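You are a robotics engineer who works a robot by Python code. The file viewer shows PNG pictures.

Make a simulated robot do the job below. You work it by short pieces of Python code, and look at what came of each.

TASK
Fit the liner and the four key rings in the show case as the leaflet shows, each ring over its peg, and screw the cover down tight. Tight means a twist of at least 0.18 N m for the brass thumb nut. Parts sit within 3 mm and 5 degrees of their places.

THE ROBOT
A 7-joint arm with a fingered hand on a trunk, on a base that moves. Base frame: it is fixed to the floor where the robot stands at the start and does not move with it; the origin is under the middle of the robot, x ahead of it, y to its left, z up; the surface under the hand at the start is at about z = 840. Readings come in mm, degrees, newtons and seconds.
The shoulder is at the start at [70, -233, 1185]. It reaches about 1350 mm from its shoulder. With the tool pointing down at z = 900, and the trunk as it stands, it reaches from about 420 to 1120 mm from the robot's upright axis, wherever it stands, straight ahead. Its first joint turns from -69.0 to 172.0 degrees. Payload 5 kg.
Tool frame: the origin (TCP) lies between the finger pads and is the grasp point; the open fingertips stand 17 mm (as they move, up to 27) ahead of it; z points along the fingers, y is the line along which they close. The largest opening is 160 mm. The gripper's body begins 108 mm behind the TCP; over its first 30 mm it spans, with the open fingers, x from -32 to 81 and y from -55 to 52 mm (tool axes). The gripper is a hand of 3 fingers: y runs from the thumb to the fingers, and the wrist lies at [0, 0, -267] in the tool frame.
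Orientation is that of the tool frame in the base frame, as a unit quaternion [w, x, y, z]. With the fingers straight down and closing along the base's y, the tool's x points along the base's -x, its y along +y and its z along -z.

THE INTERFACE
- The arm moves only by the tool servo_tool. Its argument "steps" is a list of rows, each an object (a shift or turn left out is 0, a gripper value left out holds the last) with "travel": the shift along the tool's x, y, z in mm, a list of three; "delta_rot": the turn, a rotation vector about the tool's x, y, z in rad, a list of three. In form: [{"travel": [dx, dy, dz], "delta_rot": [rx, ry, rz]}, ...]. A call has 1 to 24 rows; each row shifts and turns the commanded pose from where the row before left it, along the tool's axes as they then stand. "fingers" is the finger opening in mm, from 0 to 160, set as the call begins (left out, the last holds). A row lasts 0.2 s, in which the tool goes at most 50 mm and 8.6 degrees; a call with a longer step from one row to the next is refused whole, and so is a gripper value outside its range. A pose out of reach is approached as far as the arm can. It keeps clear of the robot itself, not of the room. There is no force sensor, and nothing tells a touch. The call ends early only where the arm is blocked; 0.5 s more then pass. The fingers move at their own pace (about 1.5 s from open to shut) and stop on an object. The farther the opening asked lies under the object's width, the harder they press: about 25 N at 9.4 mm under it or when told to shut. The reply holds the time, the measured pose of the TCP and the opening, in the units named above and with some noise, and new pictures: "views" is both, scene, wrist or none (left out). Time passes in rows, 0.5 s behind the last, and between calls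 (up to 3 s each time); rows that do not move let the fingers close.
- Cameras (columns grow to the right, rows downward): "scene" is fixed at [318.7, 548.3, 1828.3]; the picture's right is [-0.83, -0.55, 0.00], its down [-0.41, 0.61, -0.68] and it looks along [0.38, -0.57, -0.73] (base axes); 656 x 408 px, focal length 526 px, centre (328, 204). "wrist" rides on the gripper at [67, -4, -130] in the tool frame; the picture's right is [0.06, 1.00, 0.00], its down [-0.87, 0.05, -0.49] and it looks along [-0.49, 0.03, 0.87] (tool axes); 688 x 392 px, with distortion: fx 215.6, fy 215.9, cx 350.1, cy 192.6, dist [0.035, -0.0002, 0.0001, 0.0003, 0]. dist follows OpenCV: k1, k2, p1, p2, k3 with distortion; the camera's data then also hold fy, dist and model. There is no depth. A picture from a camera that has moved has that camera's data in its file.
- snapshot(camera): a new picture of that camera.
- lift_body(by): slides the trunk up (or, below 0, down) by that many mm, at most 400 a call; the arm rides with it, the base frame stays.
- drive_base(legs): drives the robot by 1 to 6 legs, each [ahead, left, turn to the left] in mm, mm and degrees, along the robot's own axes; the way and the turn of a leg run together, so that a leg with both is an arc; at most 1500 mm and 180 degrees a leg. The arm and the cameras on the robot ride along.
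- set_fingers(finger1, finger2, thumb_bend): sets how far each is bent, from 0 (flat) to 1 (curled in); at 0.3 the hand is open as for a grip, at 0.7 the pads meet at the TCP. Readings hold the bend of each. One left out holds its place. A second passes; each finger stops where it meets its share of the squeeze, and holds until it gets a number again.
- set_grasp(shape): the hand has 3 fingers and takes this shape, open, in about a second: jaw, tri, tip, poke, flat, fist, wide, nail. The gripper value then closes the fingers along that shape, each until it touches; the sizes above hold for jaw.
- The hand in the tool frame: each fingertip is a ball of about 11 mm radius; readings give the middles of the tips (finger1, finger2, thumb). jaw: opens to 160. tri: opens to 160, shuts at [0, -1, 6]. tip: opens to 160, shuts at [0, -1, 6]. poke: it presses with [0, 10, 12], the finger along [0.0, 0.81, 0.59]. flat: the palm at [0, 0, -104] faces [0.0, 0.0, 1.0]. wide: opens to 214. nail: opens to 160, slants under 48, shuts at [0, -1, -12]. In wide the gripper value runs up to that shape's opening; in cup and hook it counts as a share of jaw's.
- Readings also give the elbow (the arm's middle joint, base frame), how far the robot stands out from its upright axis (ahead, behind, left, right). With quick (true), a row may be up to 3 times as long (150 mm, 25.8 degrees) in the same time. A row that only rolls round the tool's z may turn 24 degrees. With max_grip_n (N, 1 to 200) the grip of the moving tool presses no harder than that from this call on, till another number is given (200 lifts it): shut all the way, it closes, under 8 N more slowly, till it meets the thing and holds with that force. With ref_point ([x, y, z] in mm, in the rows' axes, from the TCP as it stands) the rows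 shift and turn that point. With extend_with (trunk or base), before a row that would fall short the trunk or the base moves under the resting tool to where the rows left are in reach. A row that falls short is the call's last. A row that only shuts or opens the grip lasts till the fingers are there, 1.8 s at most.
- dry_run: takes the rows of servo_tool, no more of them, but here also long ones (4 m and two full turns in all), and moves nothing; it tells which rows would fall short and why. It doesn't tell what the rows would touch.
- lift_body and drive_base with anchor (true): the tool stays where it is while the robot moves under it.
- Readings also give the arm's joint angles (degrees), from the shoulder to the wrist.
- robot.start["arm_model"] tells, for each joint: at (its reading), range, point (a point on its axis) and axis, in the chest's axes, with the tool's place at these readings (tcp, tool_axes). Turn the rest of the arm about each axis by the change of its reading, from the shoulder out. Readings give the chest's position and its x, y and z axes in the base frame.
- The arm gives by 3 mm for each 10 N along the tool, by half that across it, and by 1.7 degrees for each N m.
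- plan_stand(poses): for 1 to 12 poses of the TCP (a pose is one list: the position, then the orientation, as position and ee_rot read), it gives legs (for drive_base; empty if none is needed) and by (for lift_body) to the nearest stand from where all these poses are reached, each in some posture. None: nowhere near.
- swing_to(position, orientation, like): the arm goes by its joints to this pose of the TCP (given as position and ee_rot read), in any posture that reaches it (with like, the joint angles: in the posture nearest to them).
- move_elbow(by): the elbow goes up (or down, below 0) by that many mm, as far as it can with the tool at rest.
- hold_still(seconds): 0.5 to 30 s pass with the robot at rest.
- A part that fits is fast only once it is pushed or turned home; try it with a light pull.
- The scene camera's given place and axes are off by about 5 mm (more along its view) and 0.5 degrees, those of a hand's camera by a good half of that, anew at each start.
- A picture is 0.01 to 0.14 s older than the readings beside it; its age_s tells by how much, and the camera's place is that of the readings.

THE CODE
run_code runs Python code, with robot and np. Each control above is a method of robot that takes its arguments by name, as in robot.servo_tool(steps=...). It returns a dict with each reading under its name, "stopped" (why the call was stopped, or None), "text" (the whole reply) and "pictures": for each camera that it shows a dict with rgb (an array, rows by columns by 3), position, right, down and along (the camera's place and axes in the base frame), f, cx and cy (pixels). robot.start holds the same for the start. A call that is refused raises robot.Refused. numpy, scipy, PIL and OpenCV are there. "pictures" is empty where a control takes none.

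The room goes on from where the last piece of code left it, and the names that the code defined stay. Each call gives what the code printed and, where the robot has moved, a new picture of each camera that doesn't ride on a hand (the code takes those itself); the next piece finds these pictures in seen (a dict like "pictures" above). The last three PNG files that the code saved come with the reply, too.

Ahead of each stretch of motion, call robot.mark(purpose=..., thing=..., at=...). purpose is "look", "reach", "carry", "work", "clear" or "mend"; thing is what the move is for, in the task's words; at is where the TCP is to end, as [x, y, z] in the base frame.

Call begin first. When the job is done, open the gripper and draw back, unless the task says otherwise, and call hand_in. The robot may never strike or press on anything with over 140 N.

Request:
begin()

```text
The code runs in /workdir/runs/start0.
t: 0.0
position: [800.0, 43.6, 1166.9]
ee_rot: [-0.001, 0.0, 1.0, 0.0]
width: 159.8
shape: jaw
bend: [0.3, 0.3, 0.3]
fingertips: [[14.9, 89.9, 7.3], [-14.9, 89.6, 7.2], [0.4, -92.4, 4.8]]
joint angles: [128.4, 9.7, -110.8, 81.2, -83.7, 39.0, 66.6]
elbow: [517.9, -292.9, 1522.9]
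trunk travel left (down, up): [-575.0, 365.0]
robot x, y, heading: [-0.4, 4.0, -0.2]
stands out: [864.0, 280.0, 280.0, 388.0]
chest position: [5.4, -2.9, 1185.5]
chest axes: [[1.0, 0.0, -0.0048], [0.0, 1.0, 0.0019], [0.0048, -0.0019, 1.0]]
at 0 s; pictures: scene
```

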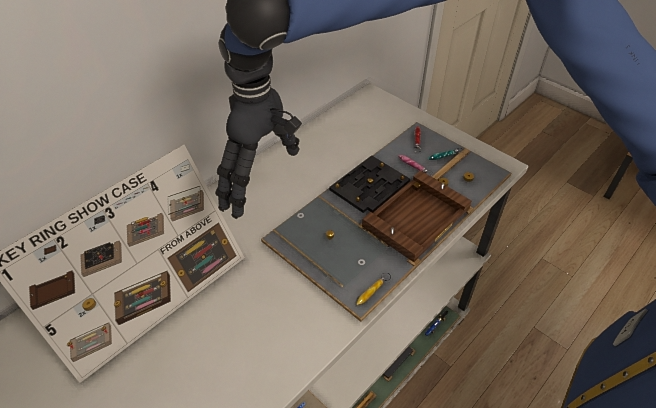

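```python
import numpy as np, cv2
from PIL import Image
print(robot.start.keys())
for k,v in robot.start.items():
    if k not in('pictures','text'): print(k,v)
s=robot.snapshot(camera='scene'); w=robot.snapshot(camera='wrist')
S=s['pictures']['scene']; W=w['pictures']['wrist']
print({k:v for k,v in S.items() if k!='rgb'}); print({k:v for k,v in W.items() if k!='rgb'})
def crop(p,x0,y0,x1,y1,k,name):
    a=p['rgb'] if isinstance(p,dict) else p
    Image.fromarray(np.asarray(a)[y0:y1,x0:x1].astype(np.uint8)).resize(((x1-x0)*k,(y1-y0)*k),Image.BICUBIC).save(name)
crop(S,0,135,260,390,5,'a.png'); crop(S,250,110,530,330,5,'b.png'); crop(W,0,0,688,392,2,'c.png')
```

```text
dict_keys(['stopped', 'text', 't', 'position', 'ee_rot', 'width', 'shape', 'bend', 'fingertips', 'joint angles', 'elbow', 'trunk travel left (down, up)', 'robot x, y, heading', 'stands out', 'chest position', 'chest axes', 'pictures', 'arm_model'])
stopped None
t 0.0
position [800.0, 43.6, 1166.9]
ee_rot [-0.001, 0.0, 1.0, 0.0]
width 159.8
shape jaw
bend [0.3, 0.3, 0.3]
fingertips [[14.9, 89.9, 7.3], [-14.9, 89.6, 7.2], [0.4, -92.4, 4.8]]
joint angles [128.4, 9.7, -110.8, 81.2, -83.7, 39.0, 66.6]
elbow [517.9, -292.9, 1522.9]
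trunk travel left (down, up) [-575.0, 365.0]
robot x, y, heading [-0.4, 4.0, -0.2]
stands out [864.0, 280.0, 280.0, 388.0]
chest position [5.4, -2.9, 1185.5]
chest axes [[1.0, 0.0, -0.0048], [0.0, 1.0, 0.0019], [0.0048, -0.0019, 1.0]]
arm_model {'at': [128.37, 9.69, -110.83, 81.16, -83.68, 39.0, 66.61], 'range': [[-66.0, 170.0], [-23.0, 147.0], [-147.0, 147.0], [2.0, 144.0], [-84.0, 84.0], [-115.0, 115.0], [-172.0, 172.0]], 'point': [[64.3, -143.0, 1.1], [64.3, -231.0, 1.3], [194.0, -259.1, 105.1], [509.6, -290.1, 340.4], [731.0, 73.5, 328.5], [786.1, 49.7, 255.8], [786.6, 49.5, 200.9]], 'axis': [[0.0, -1.0, 0.0019], [0.6245, -0.0015, -0.781], [0.7699, -0.1671, 0.616], [-0.537, 0.352, 0.7666], [0.7077, -0.3066, 0.6365], [0.3972, 0.9177, 0.0003], [0.0086, -0.0034, -1.0]], 'slides': [False, False, False, False, False, False, False], 'tcp': [788.4, 48.8, -10.9], 'tool_axes': [[-1.0, 0.0002, -0.0086], [0.0003, 1.0, -0.0034], [0.0086, -0.0034, -1.0]]}
{'position': array([ 318.7,  548.3, 1828.3]), 'right': array([-0.8327, -0.5537,  0.    ]), 'down': array([-0.4052,  0.6093, -0.6816]), 'along': array([ 0.3774, -0.5675, -0.7318]), 'f': 525.6, 'cx': 328.0, 'cy': 204.0, 'age_s': 0.099}
{'position': array([ 733.6,   39.6, 1295.2]), 'right': array([-6.240e-02,  9.981e-01,  4.000e-04]), 'down': array([0.8688, 0.054 , 0.4922]), 'along': array([ 0.4912,  0.0311, -0.8704]), 'f': 215.6, 'cx': 350.1, 'cy': 192.6, 'fy': 215.9, 'dist': array([ 0.035 , -0.0002,  0.0001,  0.0003,  0.    ]), 'model': 'radial', 'age_s': 0.026}
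at 0 s; pictures: a.png, b.png, c.png
```

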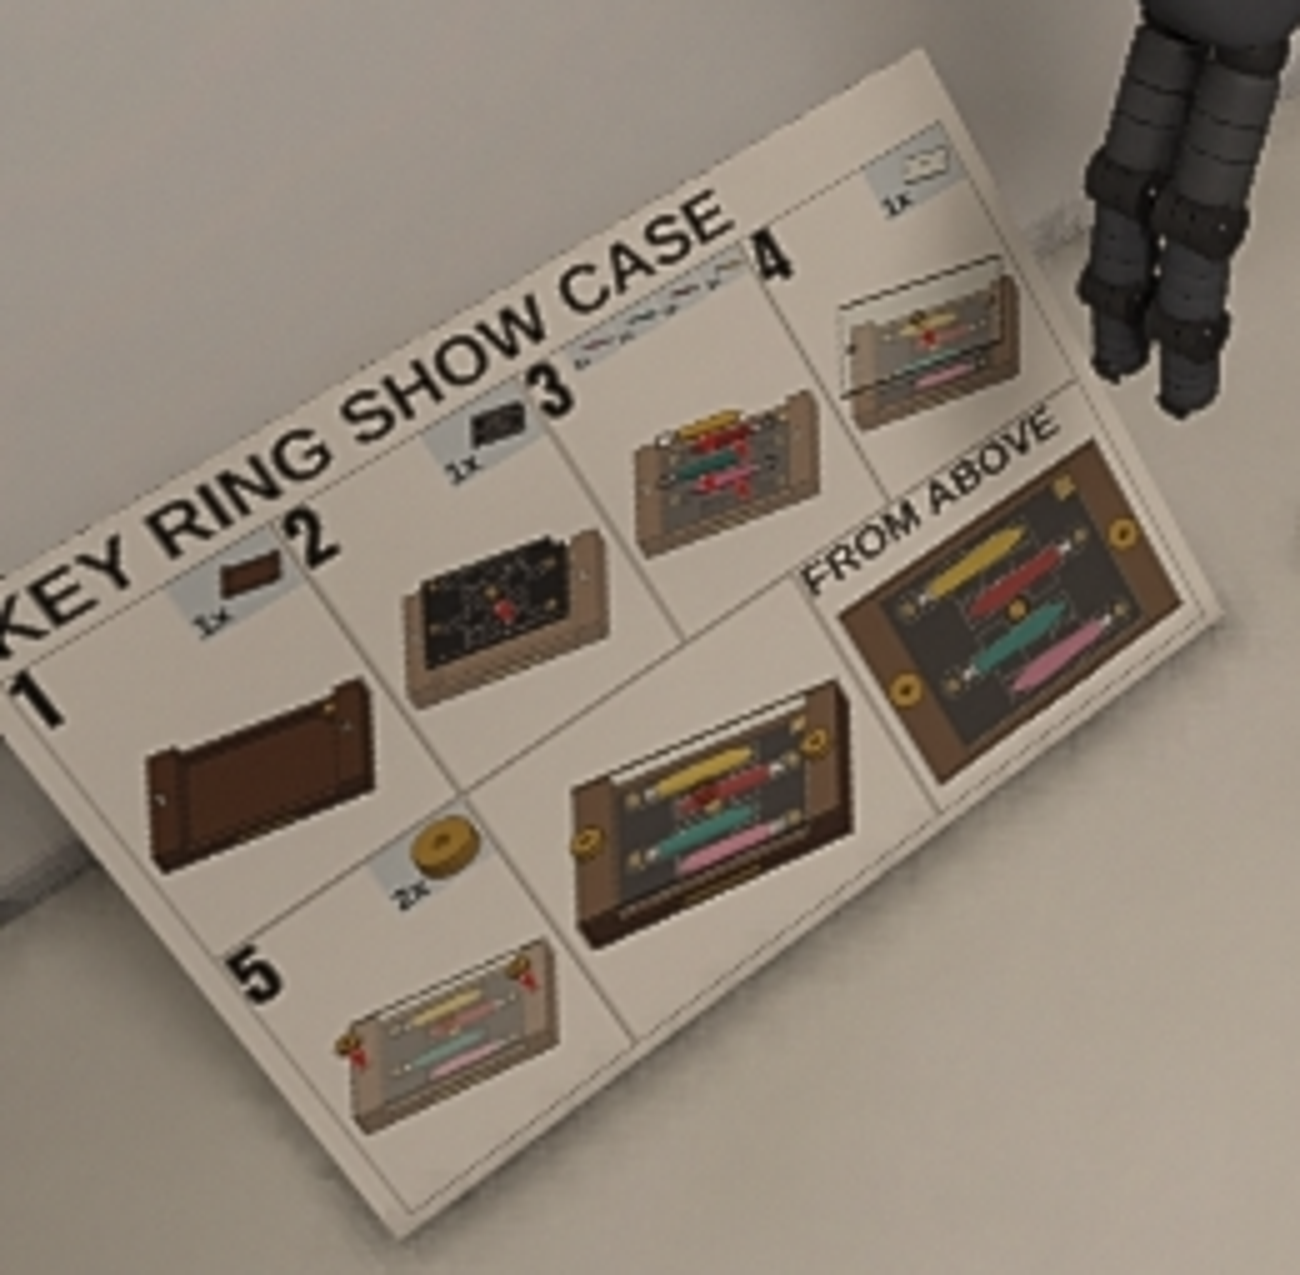

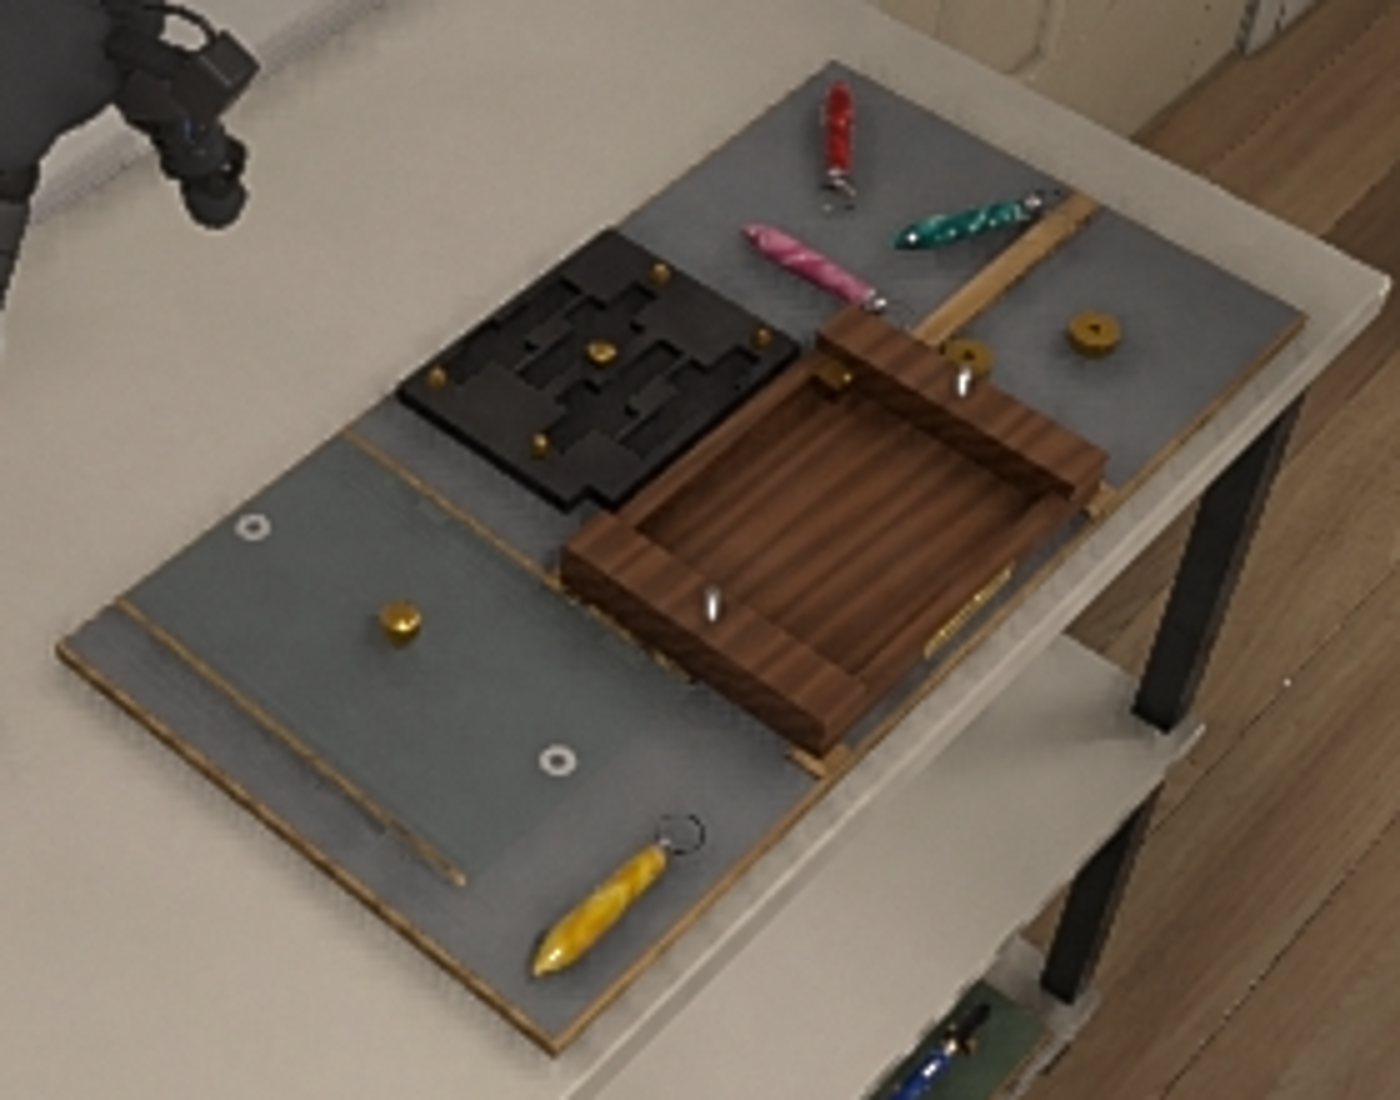

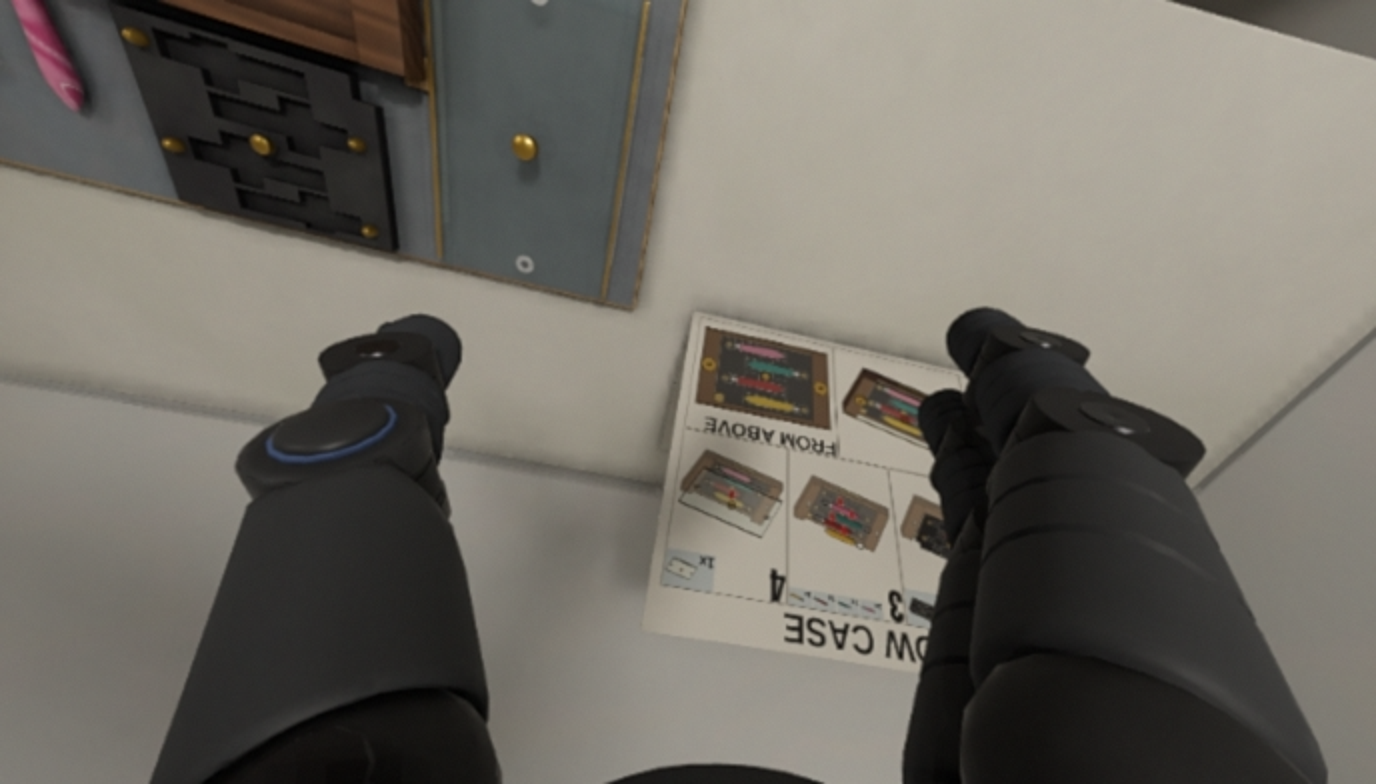

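```python
import time, os
from scipy.spatial.transform import Rotation as Rot
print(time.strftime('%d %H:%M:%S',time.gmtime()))
def avg(cam,n=6):
    ps=[];rs=[]
    for i in range(n):
        r=robot.snapshot(camera=cam); ps.append(r['pictures'][cam]); rs.append(r)
    p=dict(ps[-1]); p['rgb']=np.mean([q['rgb'].astype(float) for q in ps],0)
    for k in('position','right','down','along'): p[k]=np.mean([q[k] for q in ps],0)
    p['rs']=rs
    return p
def camR(p):
    M=np.array([p['right'],p['down'],p['along']]); u,s_,vt=np.linalg.svd(M); return u@vt
def proj(p,X):
    X=np.asarray(X,float); c=(X-p['position'])@camR(p).T
    x=c[...,0]/c[...,2]; y=c[...,1]/c[...,2]
    if 'dist' in p:
        k1,k2,p1,p2,k3=p['dist']; r2=x*x+y*y; d=1+k1*r2+k2*r2*r2+k3*r2**3
        x,y=x*d+2*p1*x*y+p2*(r2+2*x*x), y*d+p1*(r2+2*y*y)+2*p2*x*y
    return np.stack([p['f']*x+p['cx'],p.get('fy',p['f'])*y+p['cy']],-1)
def ray(p,u,v):
    x=(u-p['cx'])/p['f']; y=(v-p['cy'])/p.get('fy',p['f'])
    if 'dist' in p:
        K=np.eye(3); x,y=cv2.undistortPoints(np.array([[[x,y]]],float),K,np.array(p['dist'],float))[0,0]
    d=np.array([x,y,1.])@camR(p); return d/np.linalg.norm(d)
def onz(p,u,v,z):
    d=ray(p,u,v); return p['position']+d*(z-p['position'][2])/d[2]
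def tri(obs):
    A=np.zeros((3,3));b=np.zeros(3)
    for p,u,v in obs:
        d=ray(p,u,v);M=np.eye(3)-np.outer(d,d);A+=M;b+=M@p['position']
    X=np.linalg.solve(A,b); return X,[np.round(proj(p,X)-[u,v],2) for p,u,v in obs]
def ortho(p,x0,x1,y0,y1,z,k,name,gain=1.4,gamma=0.8,grid=20):
    # picture up = +x, picture left = +y
    xs=x1-(np.arange(int((x1-x0)*k))+.5)/k; ys=y1-(np.arange(int((y1-y0)*k))+.5)/k
    X=np.stack(np.broadcast_arrays(xs[:,None],ys[None,:],z*1.0),-1)
    uv=proj(p,X).astype(np.float32)
    im=cv2.remap(p['rgb'].astype(np.float32),uv[...,0],uv[...,1],cv2.INTER_CUBIC)
    im=(255*np.clip(im/255*gain,0,1)**gamma).astype(np.uint8).copy()
    if grid:
        for x in range(int(np.ceil(x0/grid)*grid),int(x1)+1,grid):
            r=int((x1-x)*k); cv2.line(im,(0,r),(10,r),(0,255,255),1); cv2.putText(im,str(x),(12,r+4),0,0.4,(0,255,255),1)
            for y in range(int(np.ceil(y0/grid)*grid),int(y1)+1,grid):
                cv2.circle(im,(int((y1-y)*k),r),1,(0,255,255),-1)
        for y in range(int(np.ceil(y0/grid)*grid),int(y1)+1,grid):
            c=int((y1-y)*k); cv2.line(im,(c,0),(c,10),(0,255,255),1); cv2.putText(im,str(y),(c-16,22),0,0.4,(0,255,255),1)
    if name: Image.fromarray(im).save(name)
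    return im
def crop(p,x0,y0,x1,y1,k,name,gain=1.3,gamma=0.8,tick=10):
    a=np.asarray(p['rgb'],np.float32)[y0:y1,x0:x1]
    im=cv2.resize(a,None,fx=k,fy=k,interpolation=cv2.INTER_CUBIC)
    im=(255*np.clip(im/255*gain,0,1)**gamma).astype(np.uint8).copy()
    if tick:
        for u in range(int(np.ceil(x0/tick)*tick),x1,tick):
            c=int((u-x0+.5)*k); cv2.line(im,(c,0),(c,8),(0,255,255),1); cv2.putText(im,str(u),(c-12,20),0,0.4,(0,255,255),1)
        for v in range(int(np.ceil(y0/tick)*tick),y1,tick):
            r=int((v-y0+.5)*k); cv2.line(im,(0,r),(8,r),(0,255,255),1); cv2.putText(im,str(v),(10,r+4),0,0.4,(0,255,255),1)
    if name: Image.fromarray(im).save(name)
    return im
S0=avg('scene',12); W0=avg('wrist',12)
print(S0['rs'][0]['t'],W0['rs'][-1]['t'])
print([r['position'] for r in W0['rs']]);print([r['ee_rot'] for r in W0['rs']])
ortho(S0,420,860,-520,100,850,2.4,'a.png')
crop(S0,155,215,250,300,14,'b.png')
crop(W0,335,150,490,290,9,'c.png')
```

```text
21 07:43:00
Traceback (most recent call last):
  File "code2", line 62, in <module>
    print(S0['rs'][0]['t'],W0['rs'][-1]['t'])
          ~~~~~~~~~~~^^^^^
KeyError: 't'
at 0 s; pictures: none, as the robot has not moved
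```

```python
print(S0['rs'][0].keys(), S0['rs'][0]['text'])
print([r['pictures']['wrist']['position'] for r in W0['rs']])
ortho(S0,420,860,-520,100,850,2.4,'a.png')
crop(S0,155,215,250,300,14,'b.png')
crop(W0,335,150,490,290,9,'c.png')
```

```text
dict_keys(['stopped', 'text', 'taken', 'pictures']) taken
[array([ 733.6,   39.6, 1295.2]), array([ 733.6,   39.6, 1295.2]), array([ 733.6,   39.6, 1295.2]), array([ 733.6,   39.6, 1295.2]), array([ 733.6,   39.6, 1295.2]), array([ 733.6,   39.6, 1295.2]), array([ 733.6,   39.6, 1295.2]), array([ 733.6,   39.6, 1295.2]), array([ 733.6,   39.6, 1295.2]), array([ 733.6,   39.6, 1295.2]), array([ 733.6,   39.6, 1295.2]), array([ 733.6,   39.6, 1295.2])]
at 0 s; pictures: a.png, b.png, c.png
```

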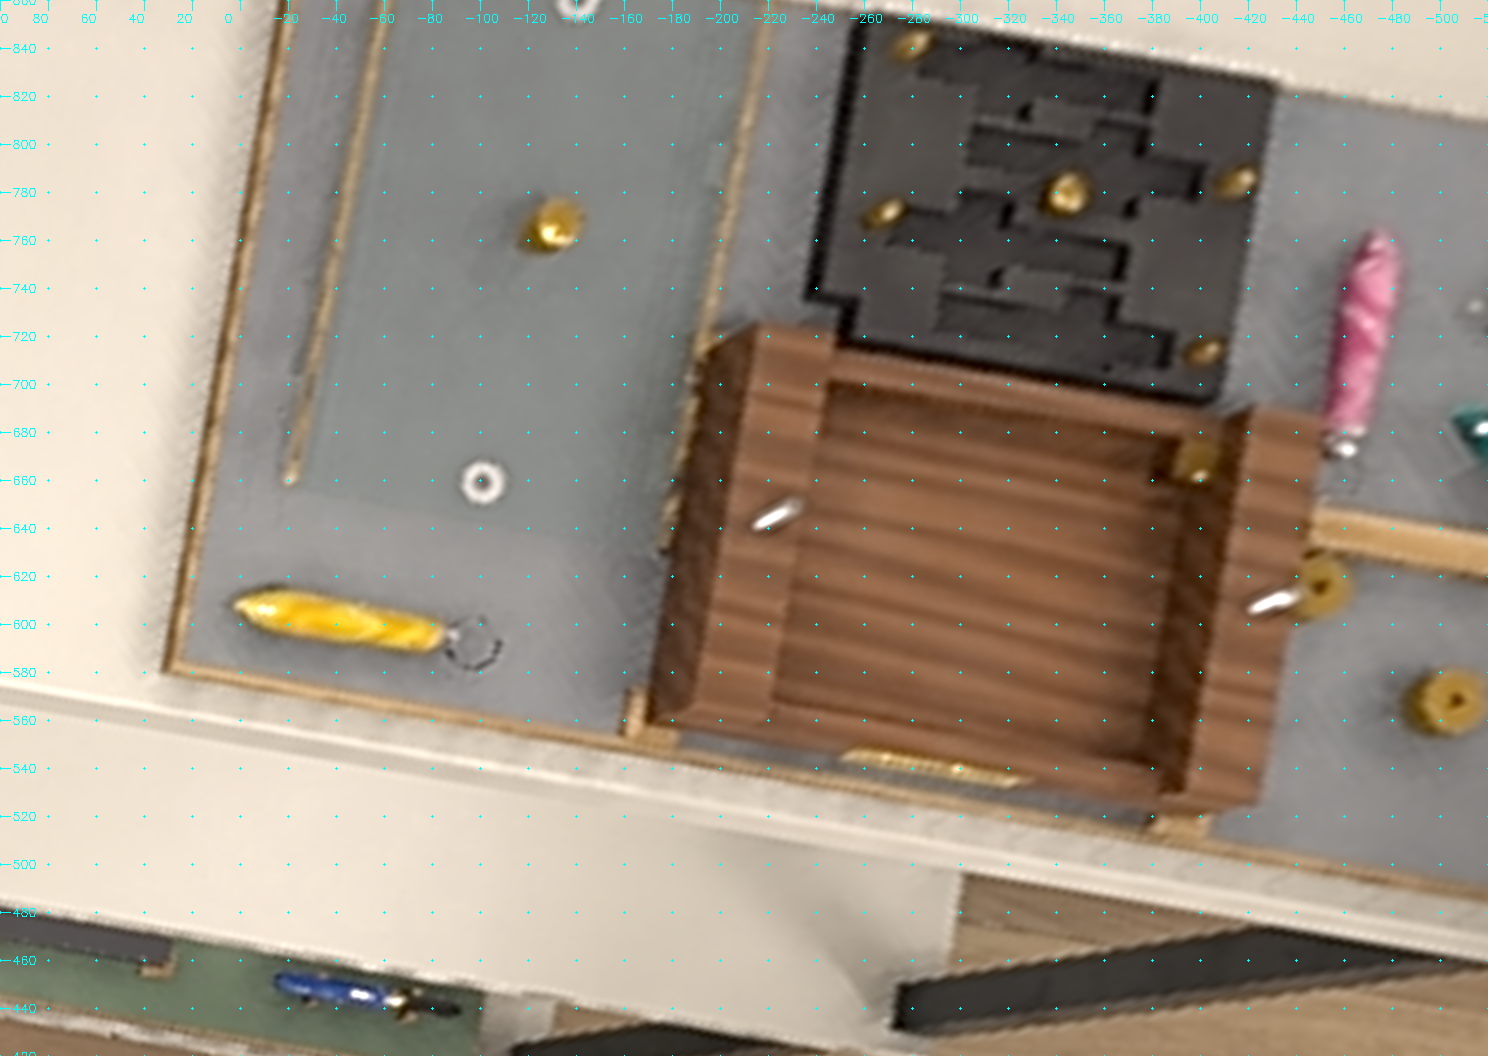

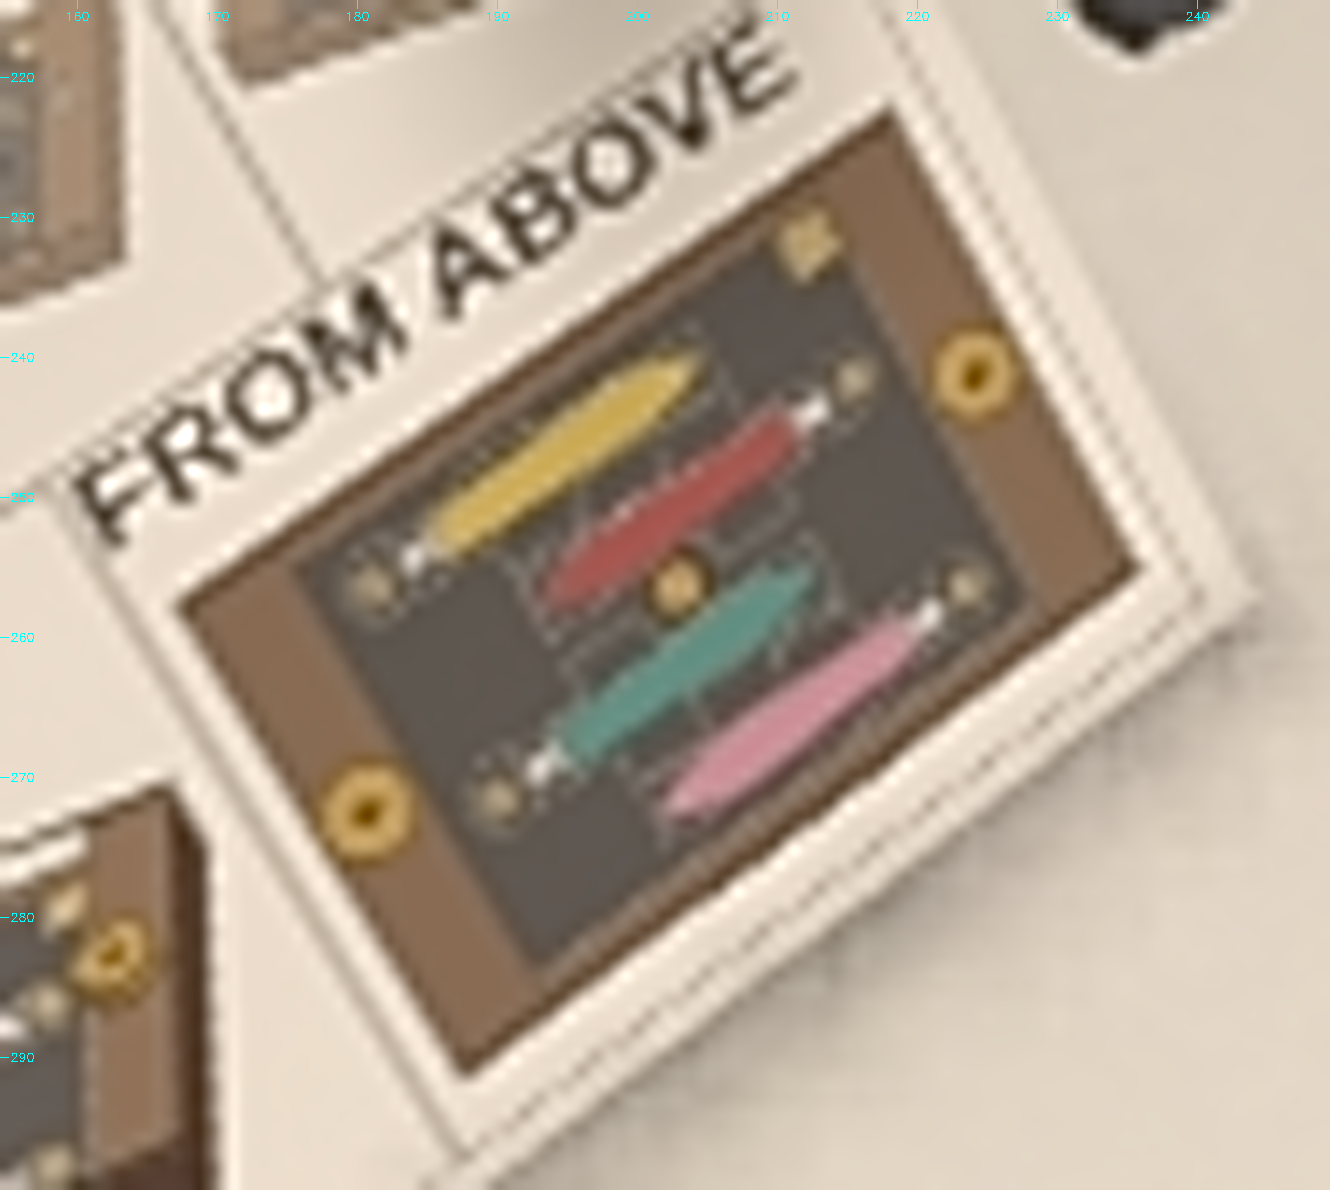

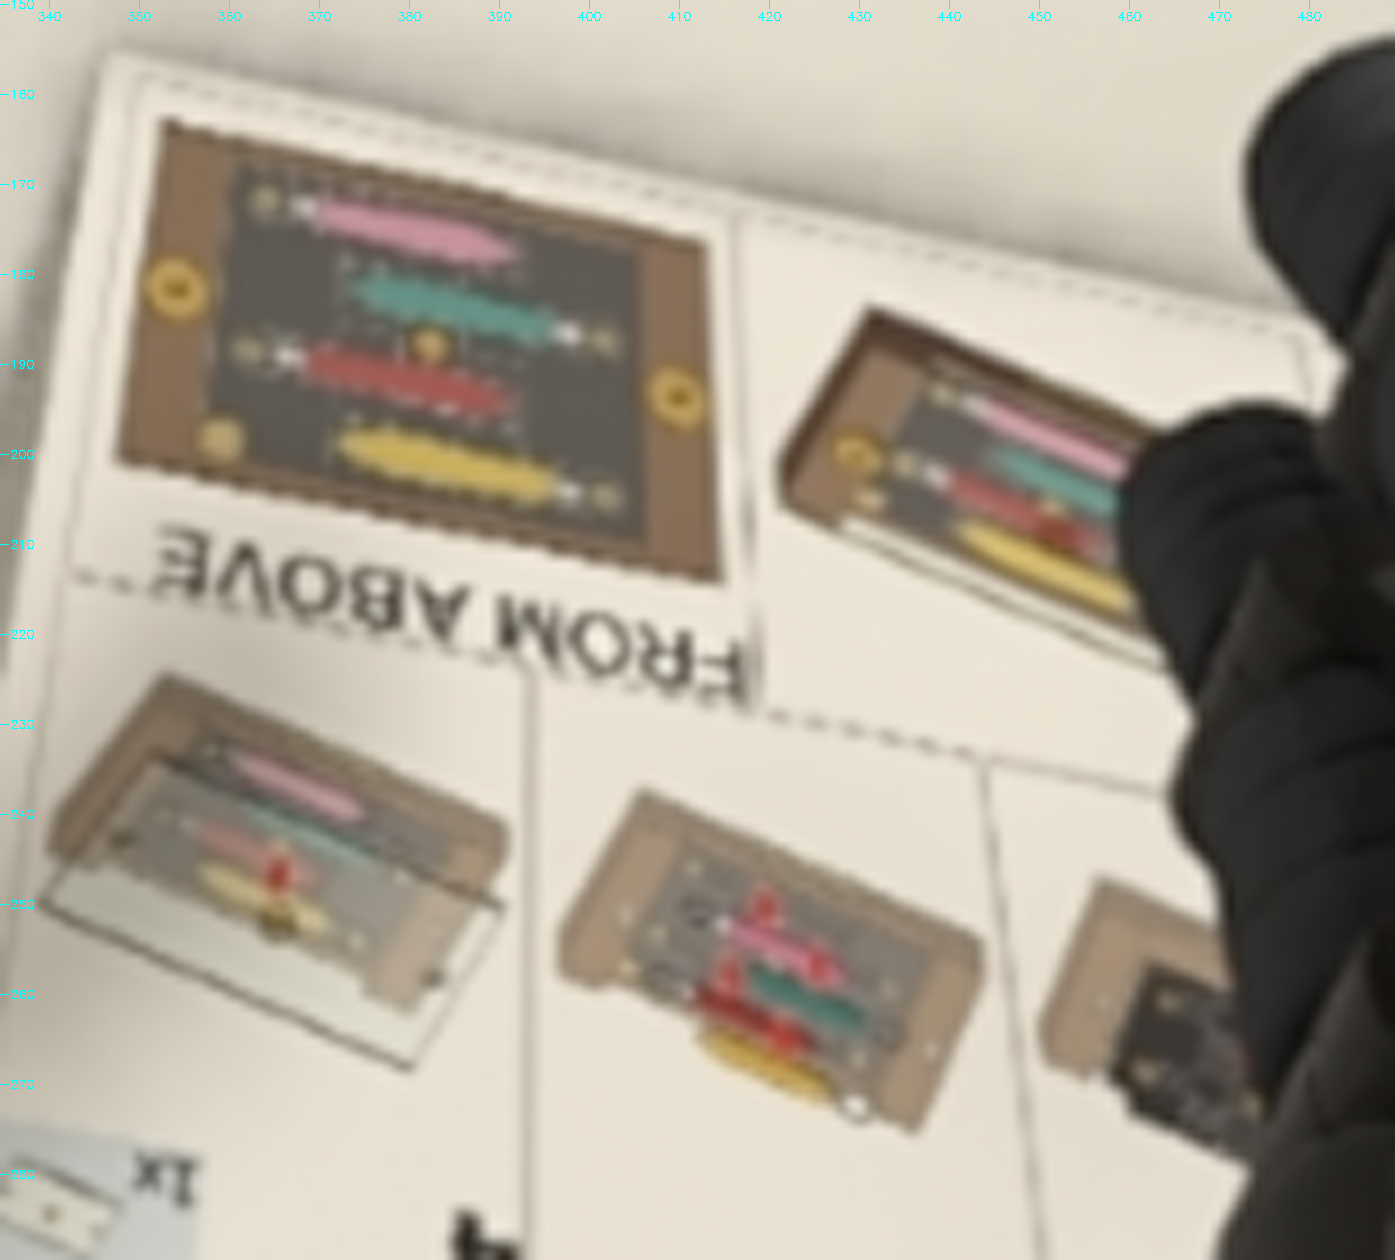

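```python
crop(W0,50,0,330,165,5,'a.png',gain=1.6,gamma=0.7)
crop(S0,322,150,422,220,14,'b.png',gain=1.6,gamma=0.65)
crop(S0,255,185,405,325,9,'c.png',gain=1.5)
```

```text
at 0 s; pictures: a.png, b.png, c.png
```

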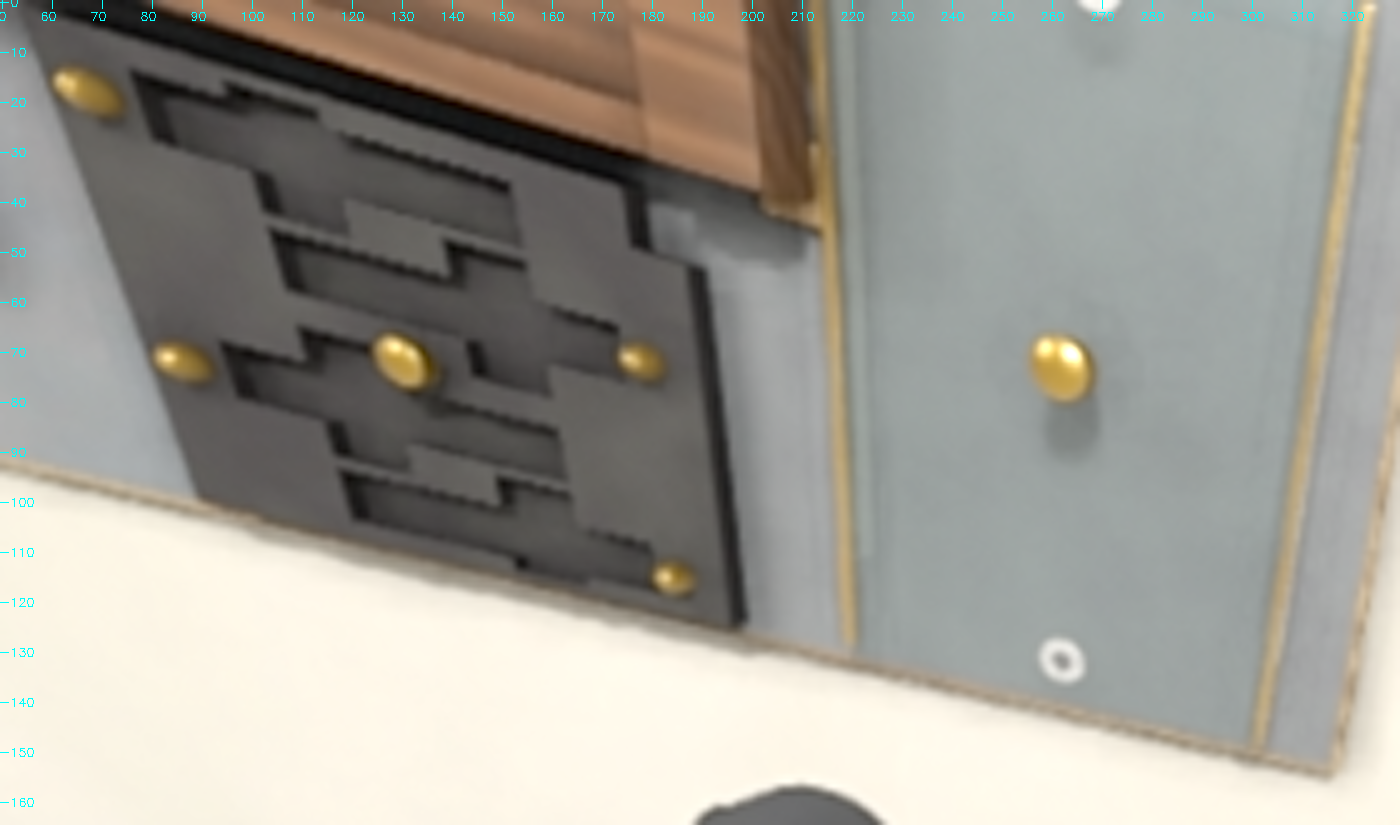

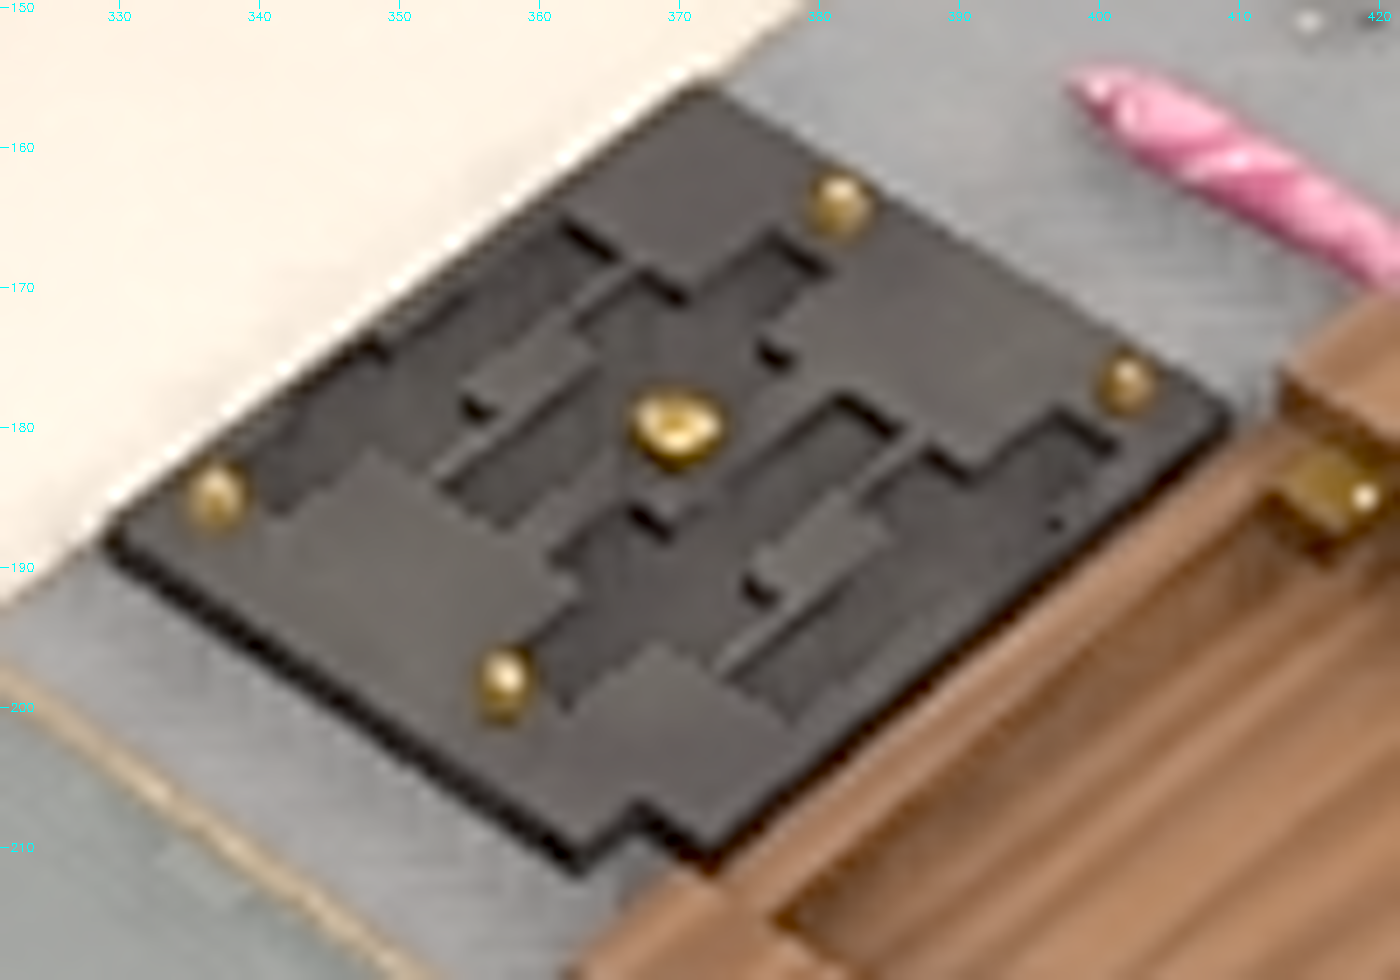

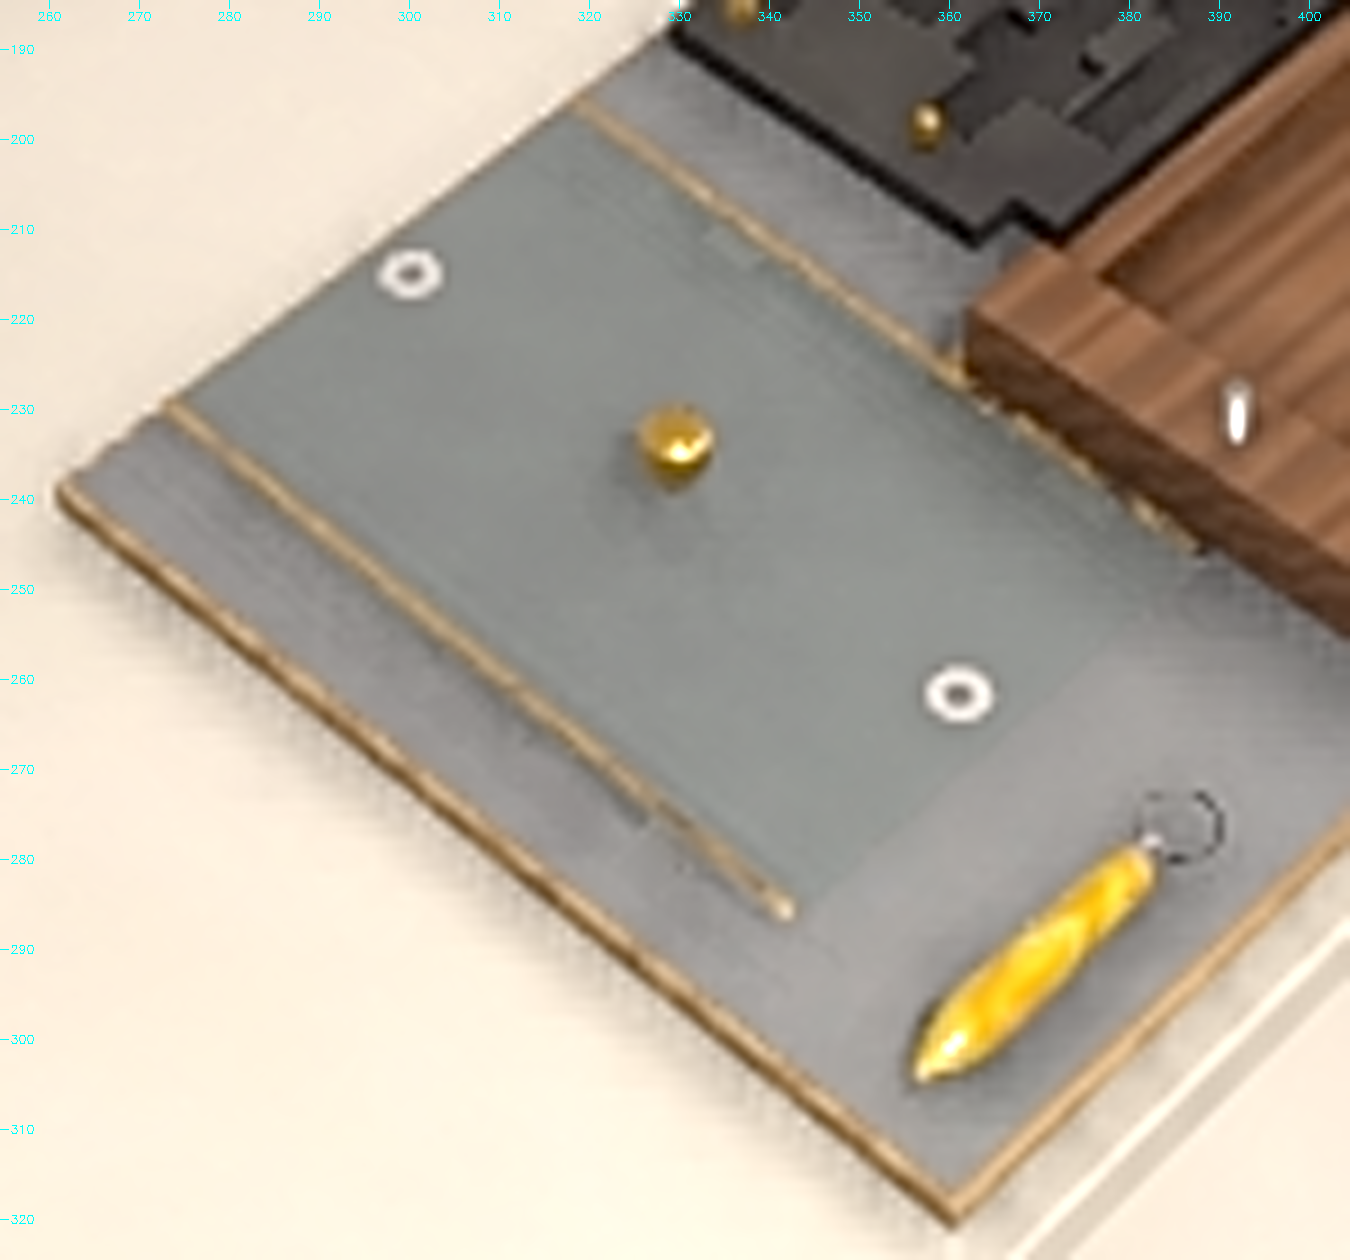

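```python
crop(S0,355,165,480,270,11,'a.png',gain=1.6,gamma=0.7)
crop(S0,390,115,520,205,11,'b.png',gain=1.5,gamma=0.75)
ortho(S0,460,860,-660,-380,850,3.2,'c.png')
```

```text
at 0 s; pictures: a.png, b.png, c.png
```

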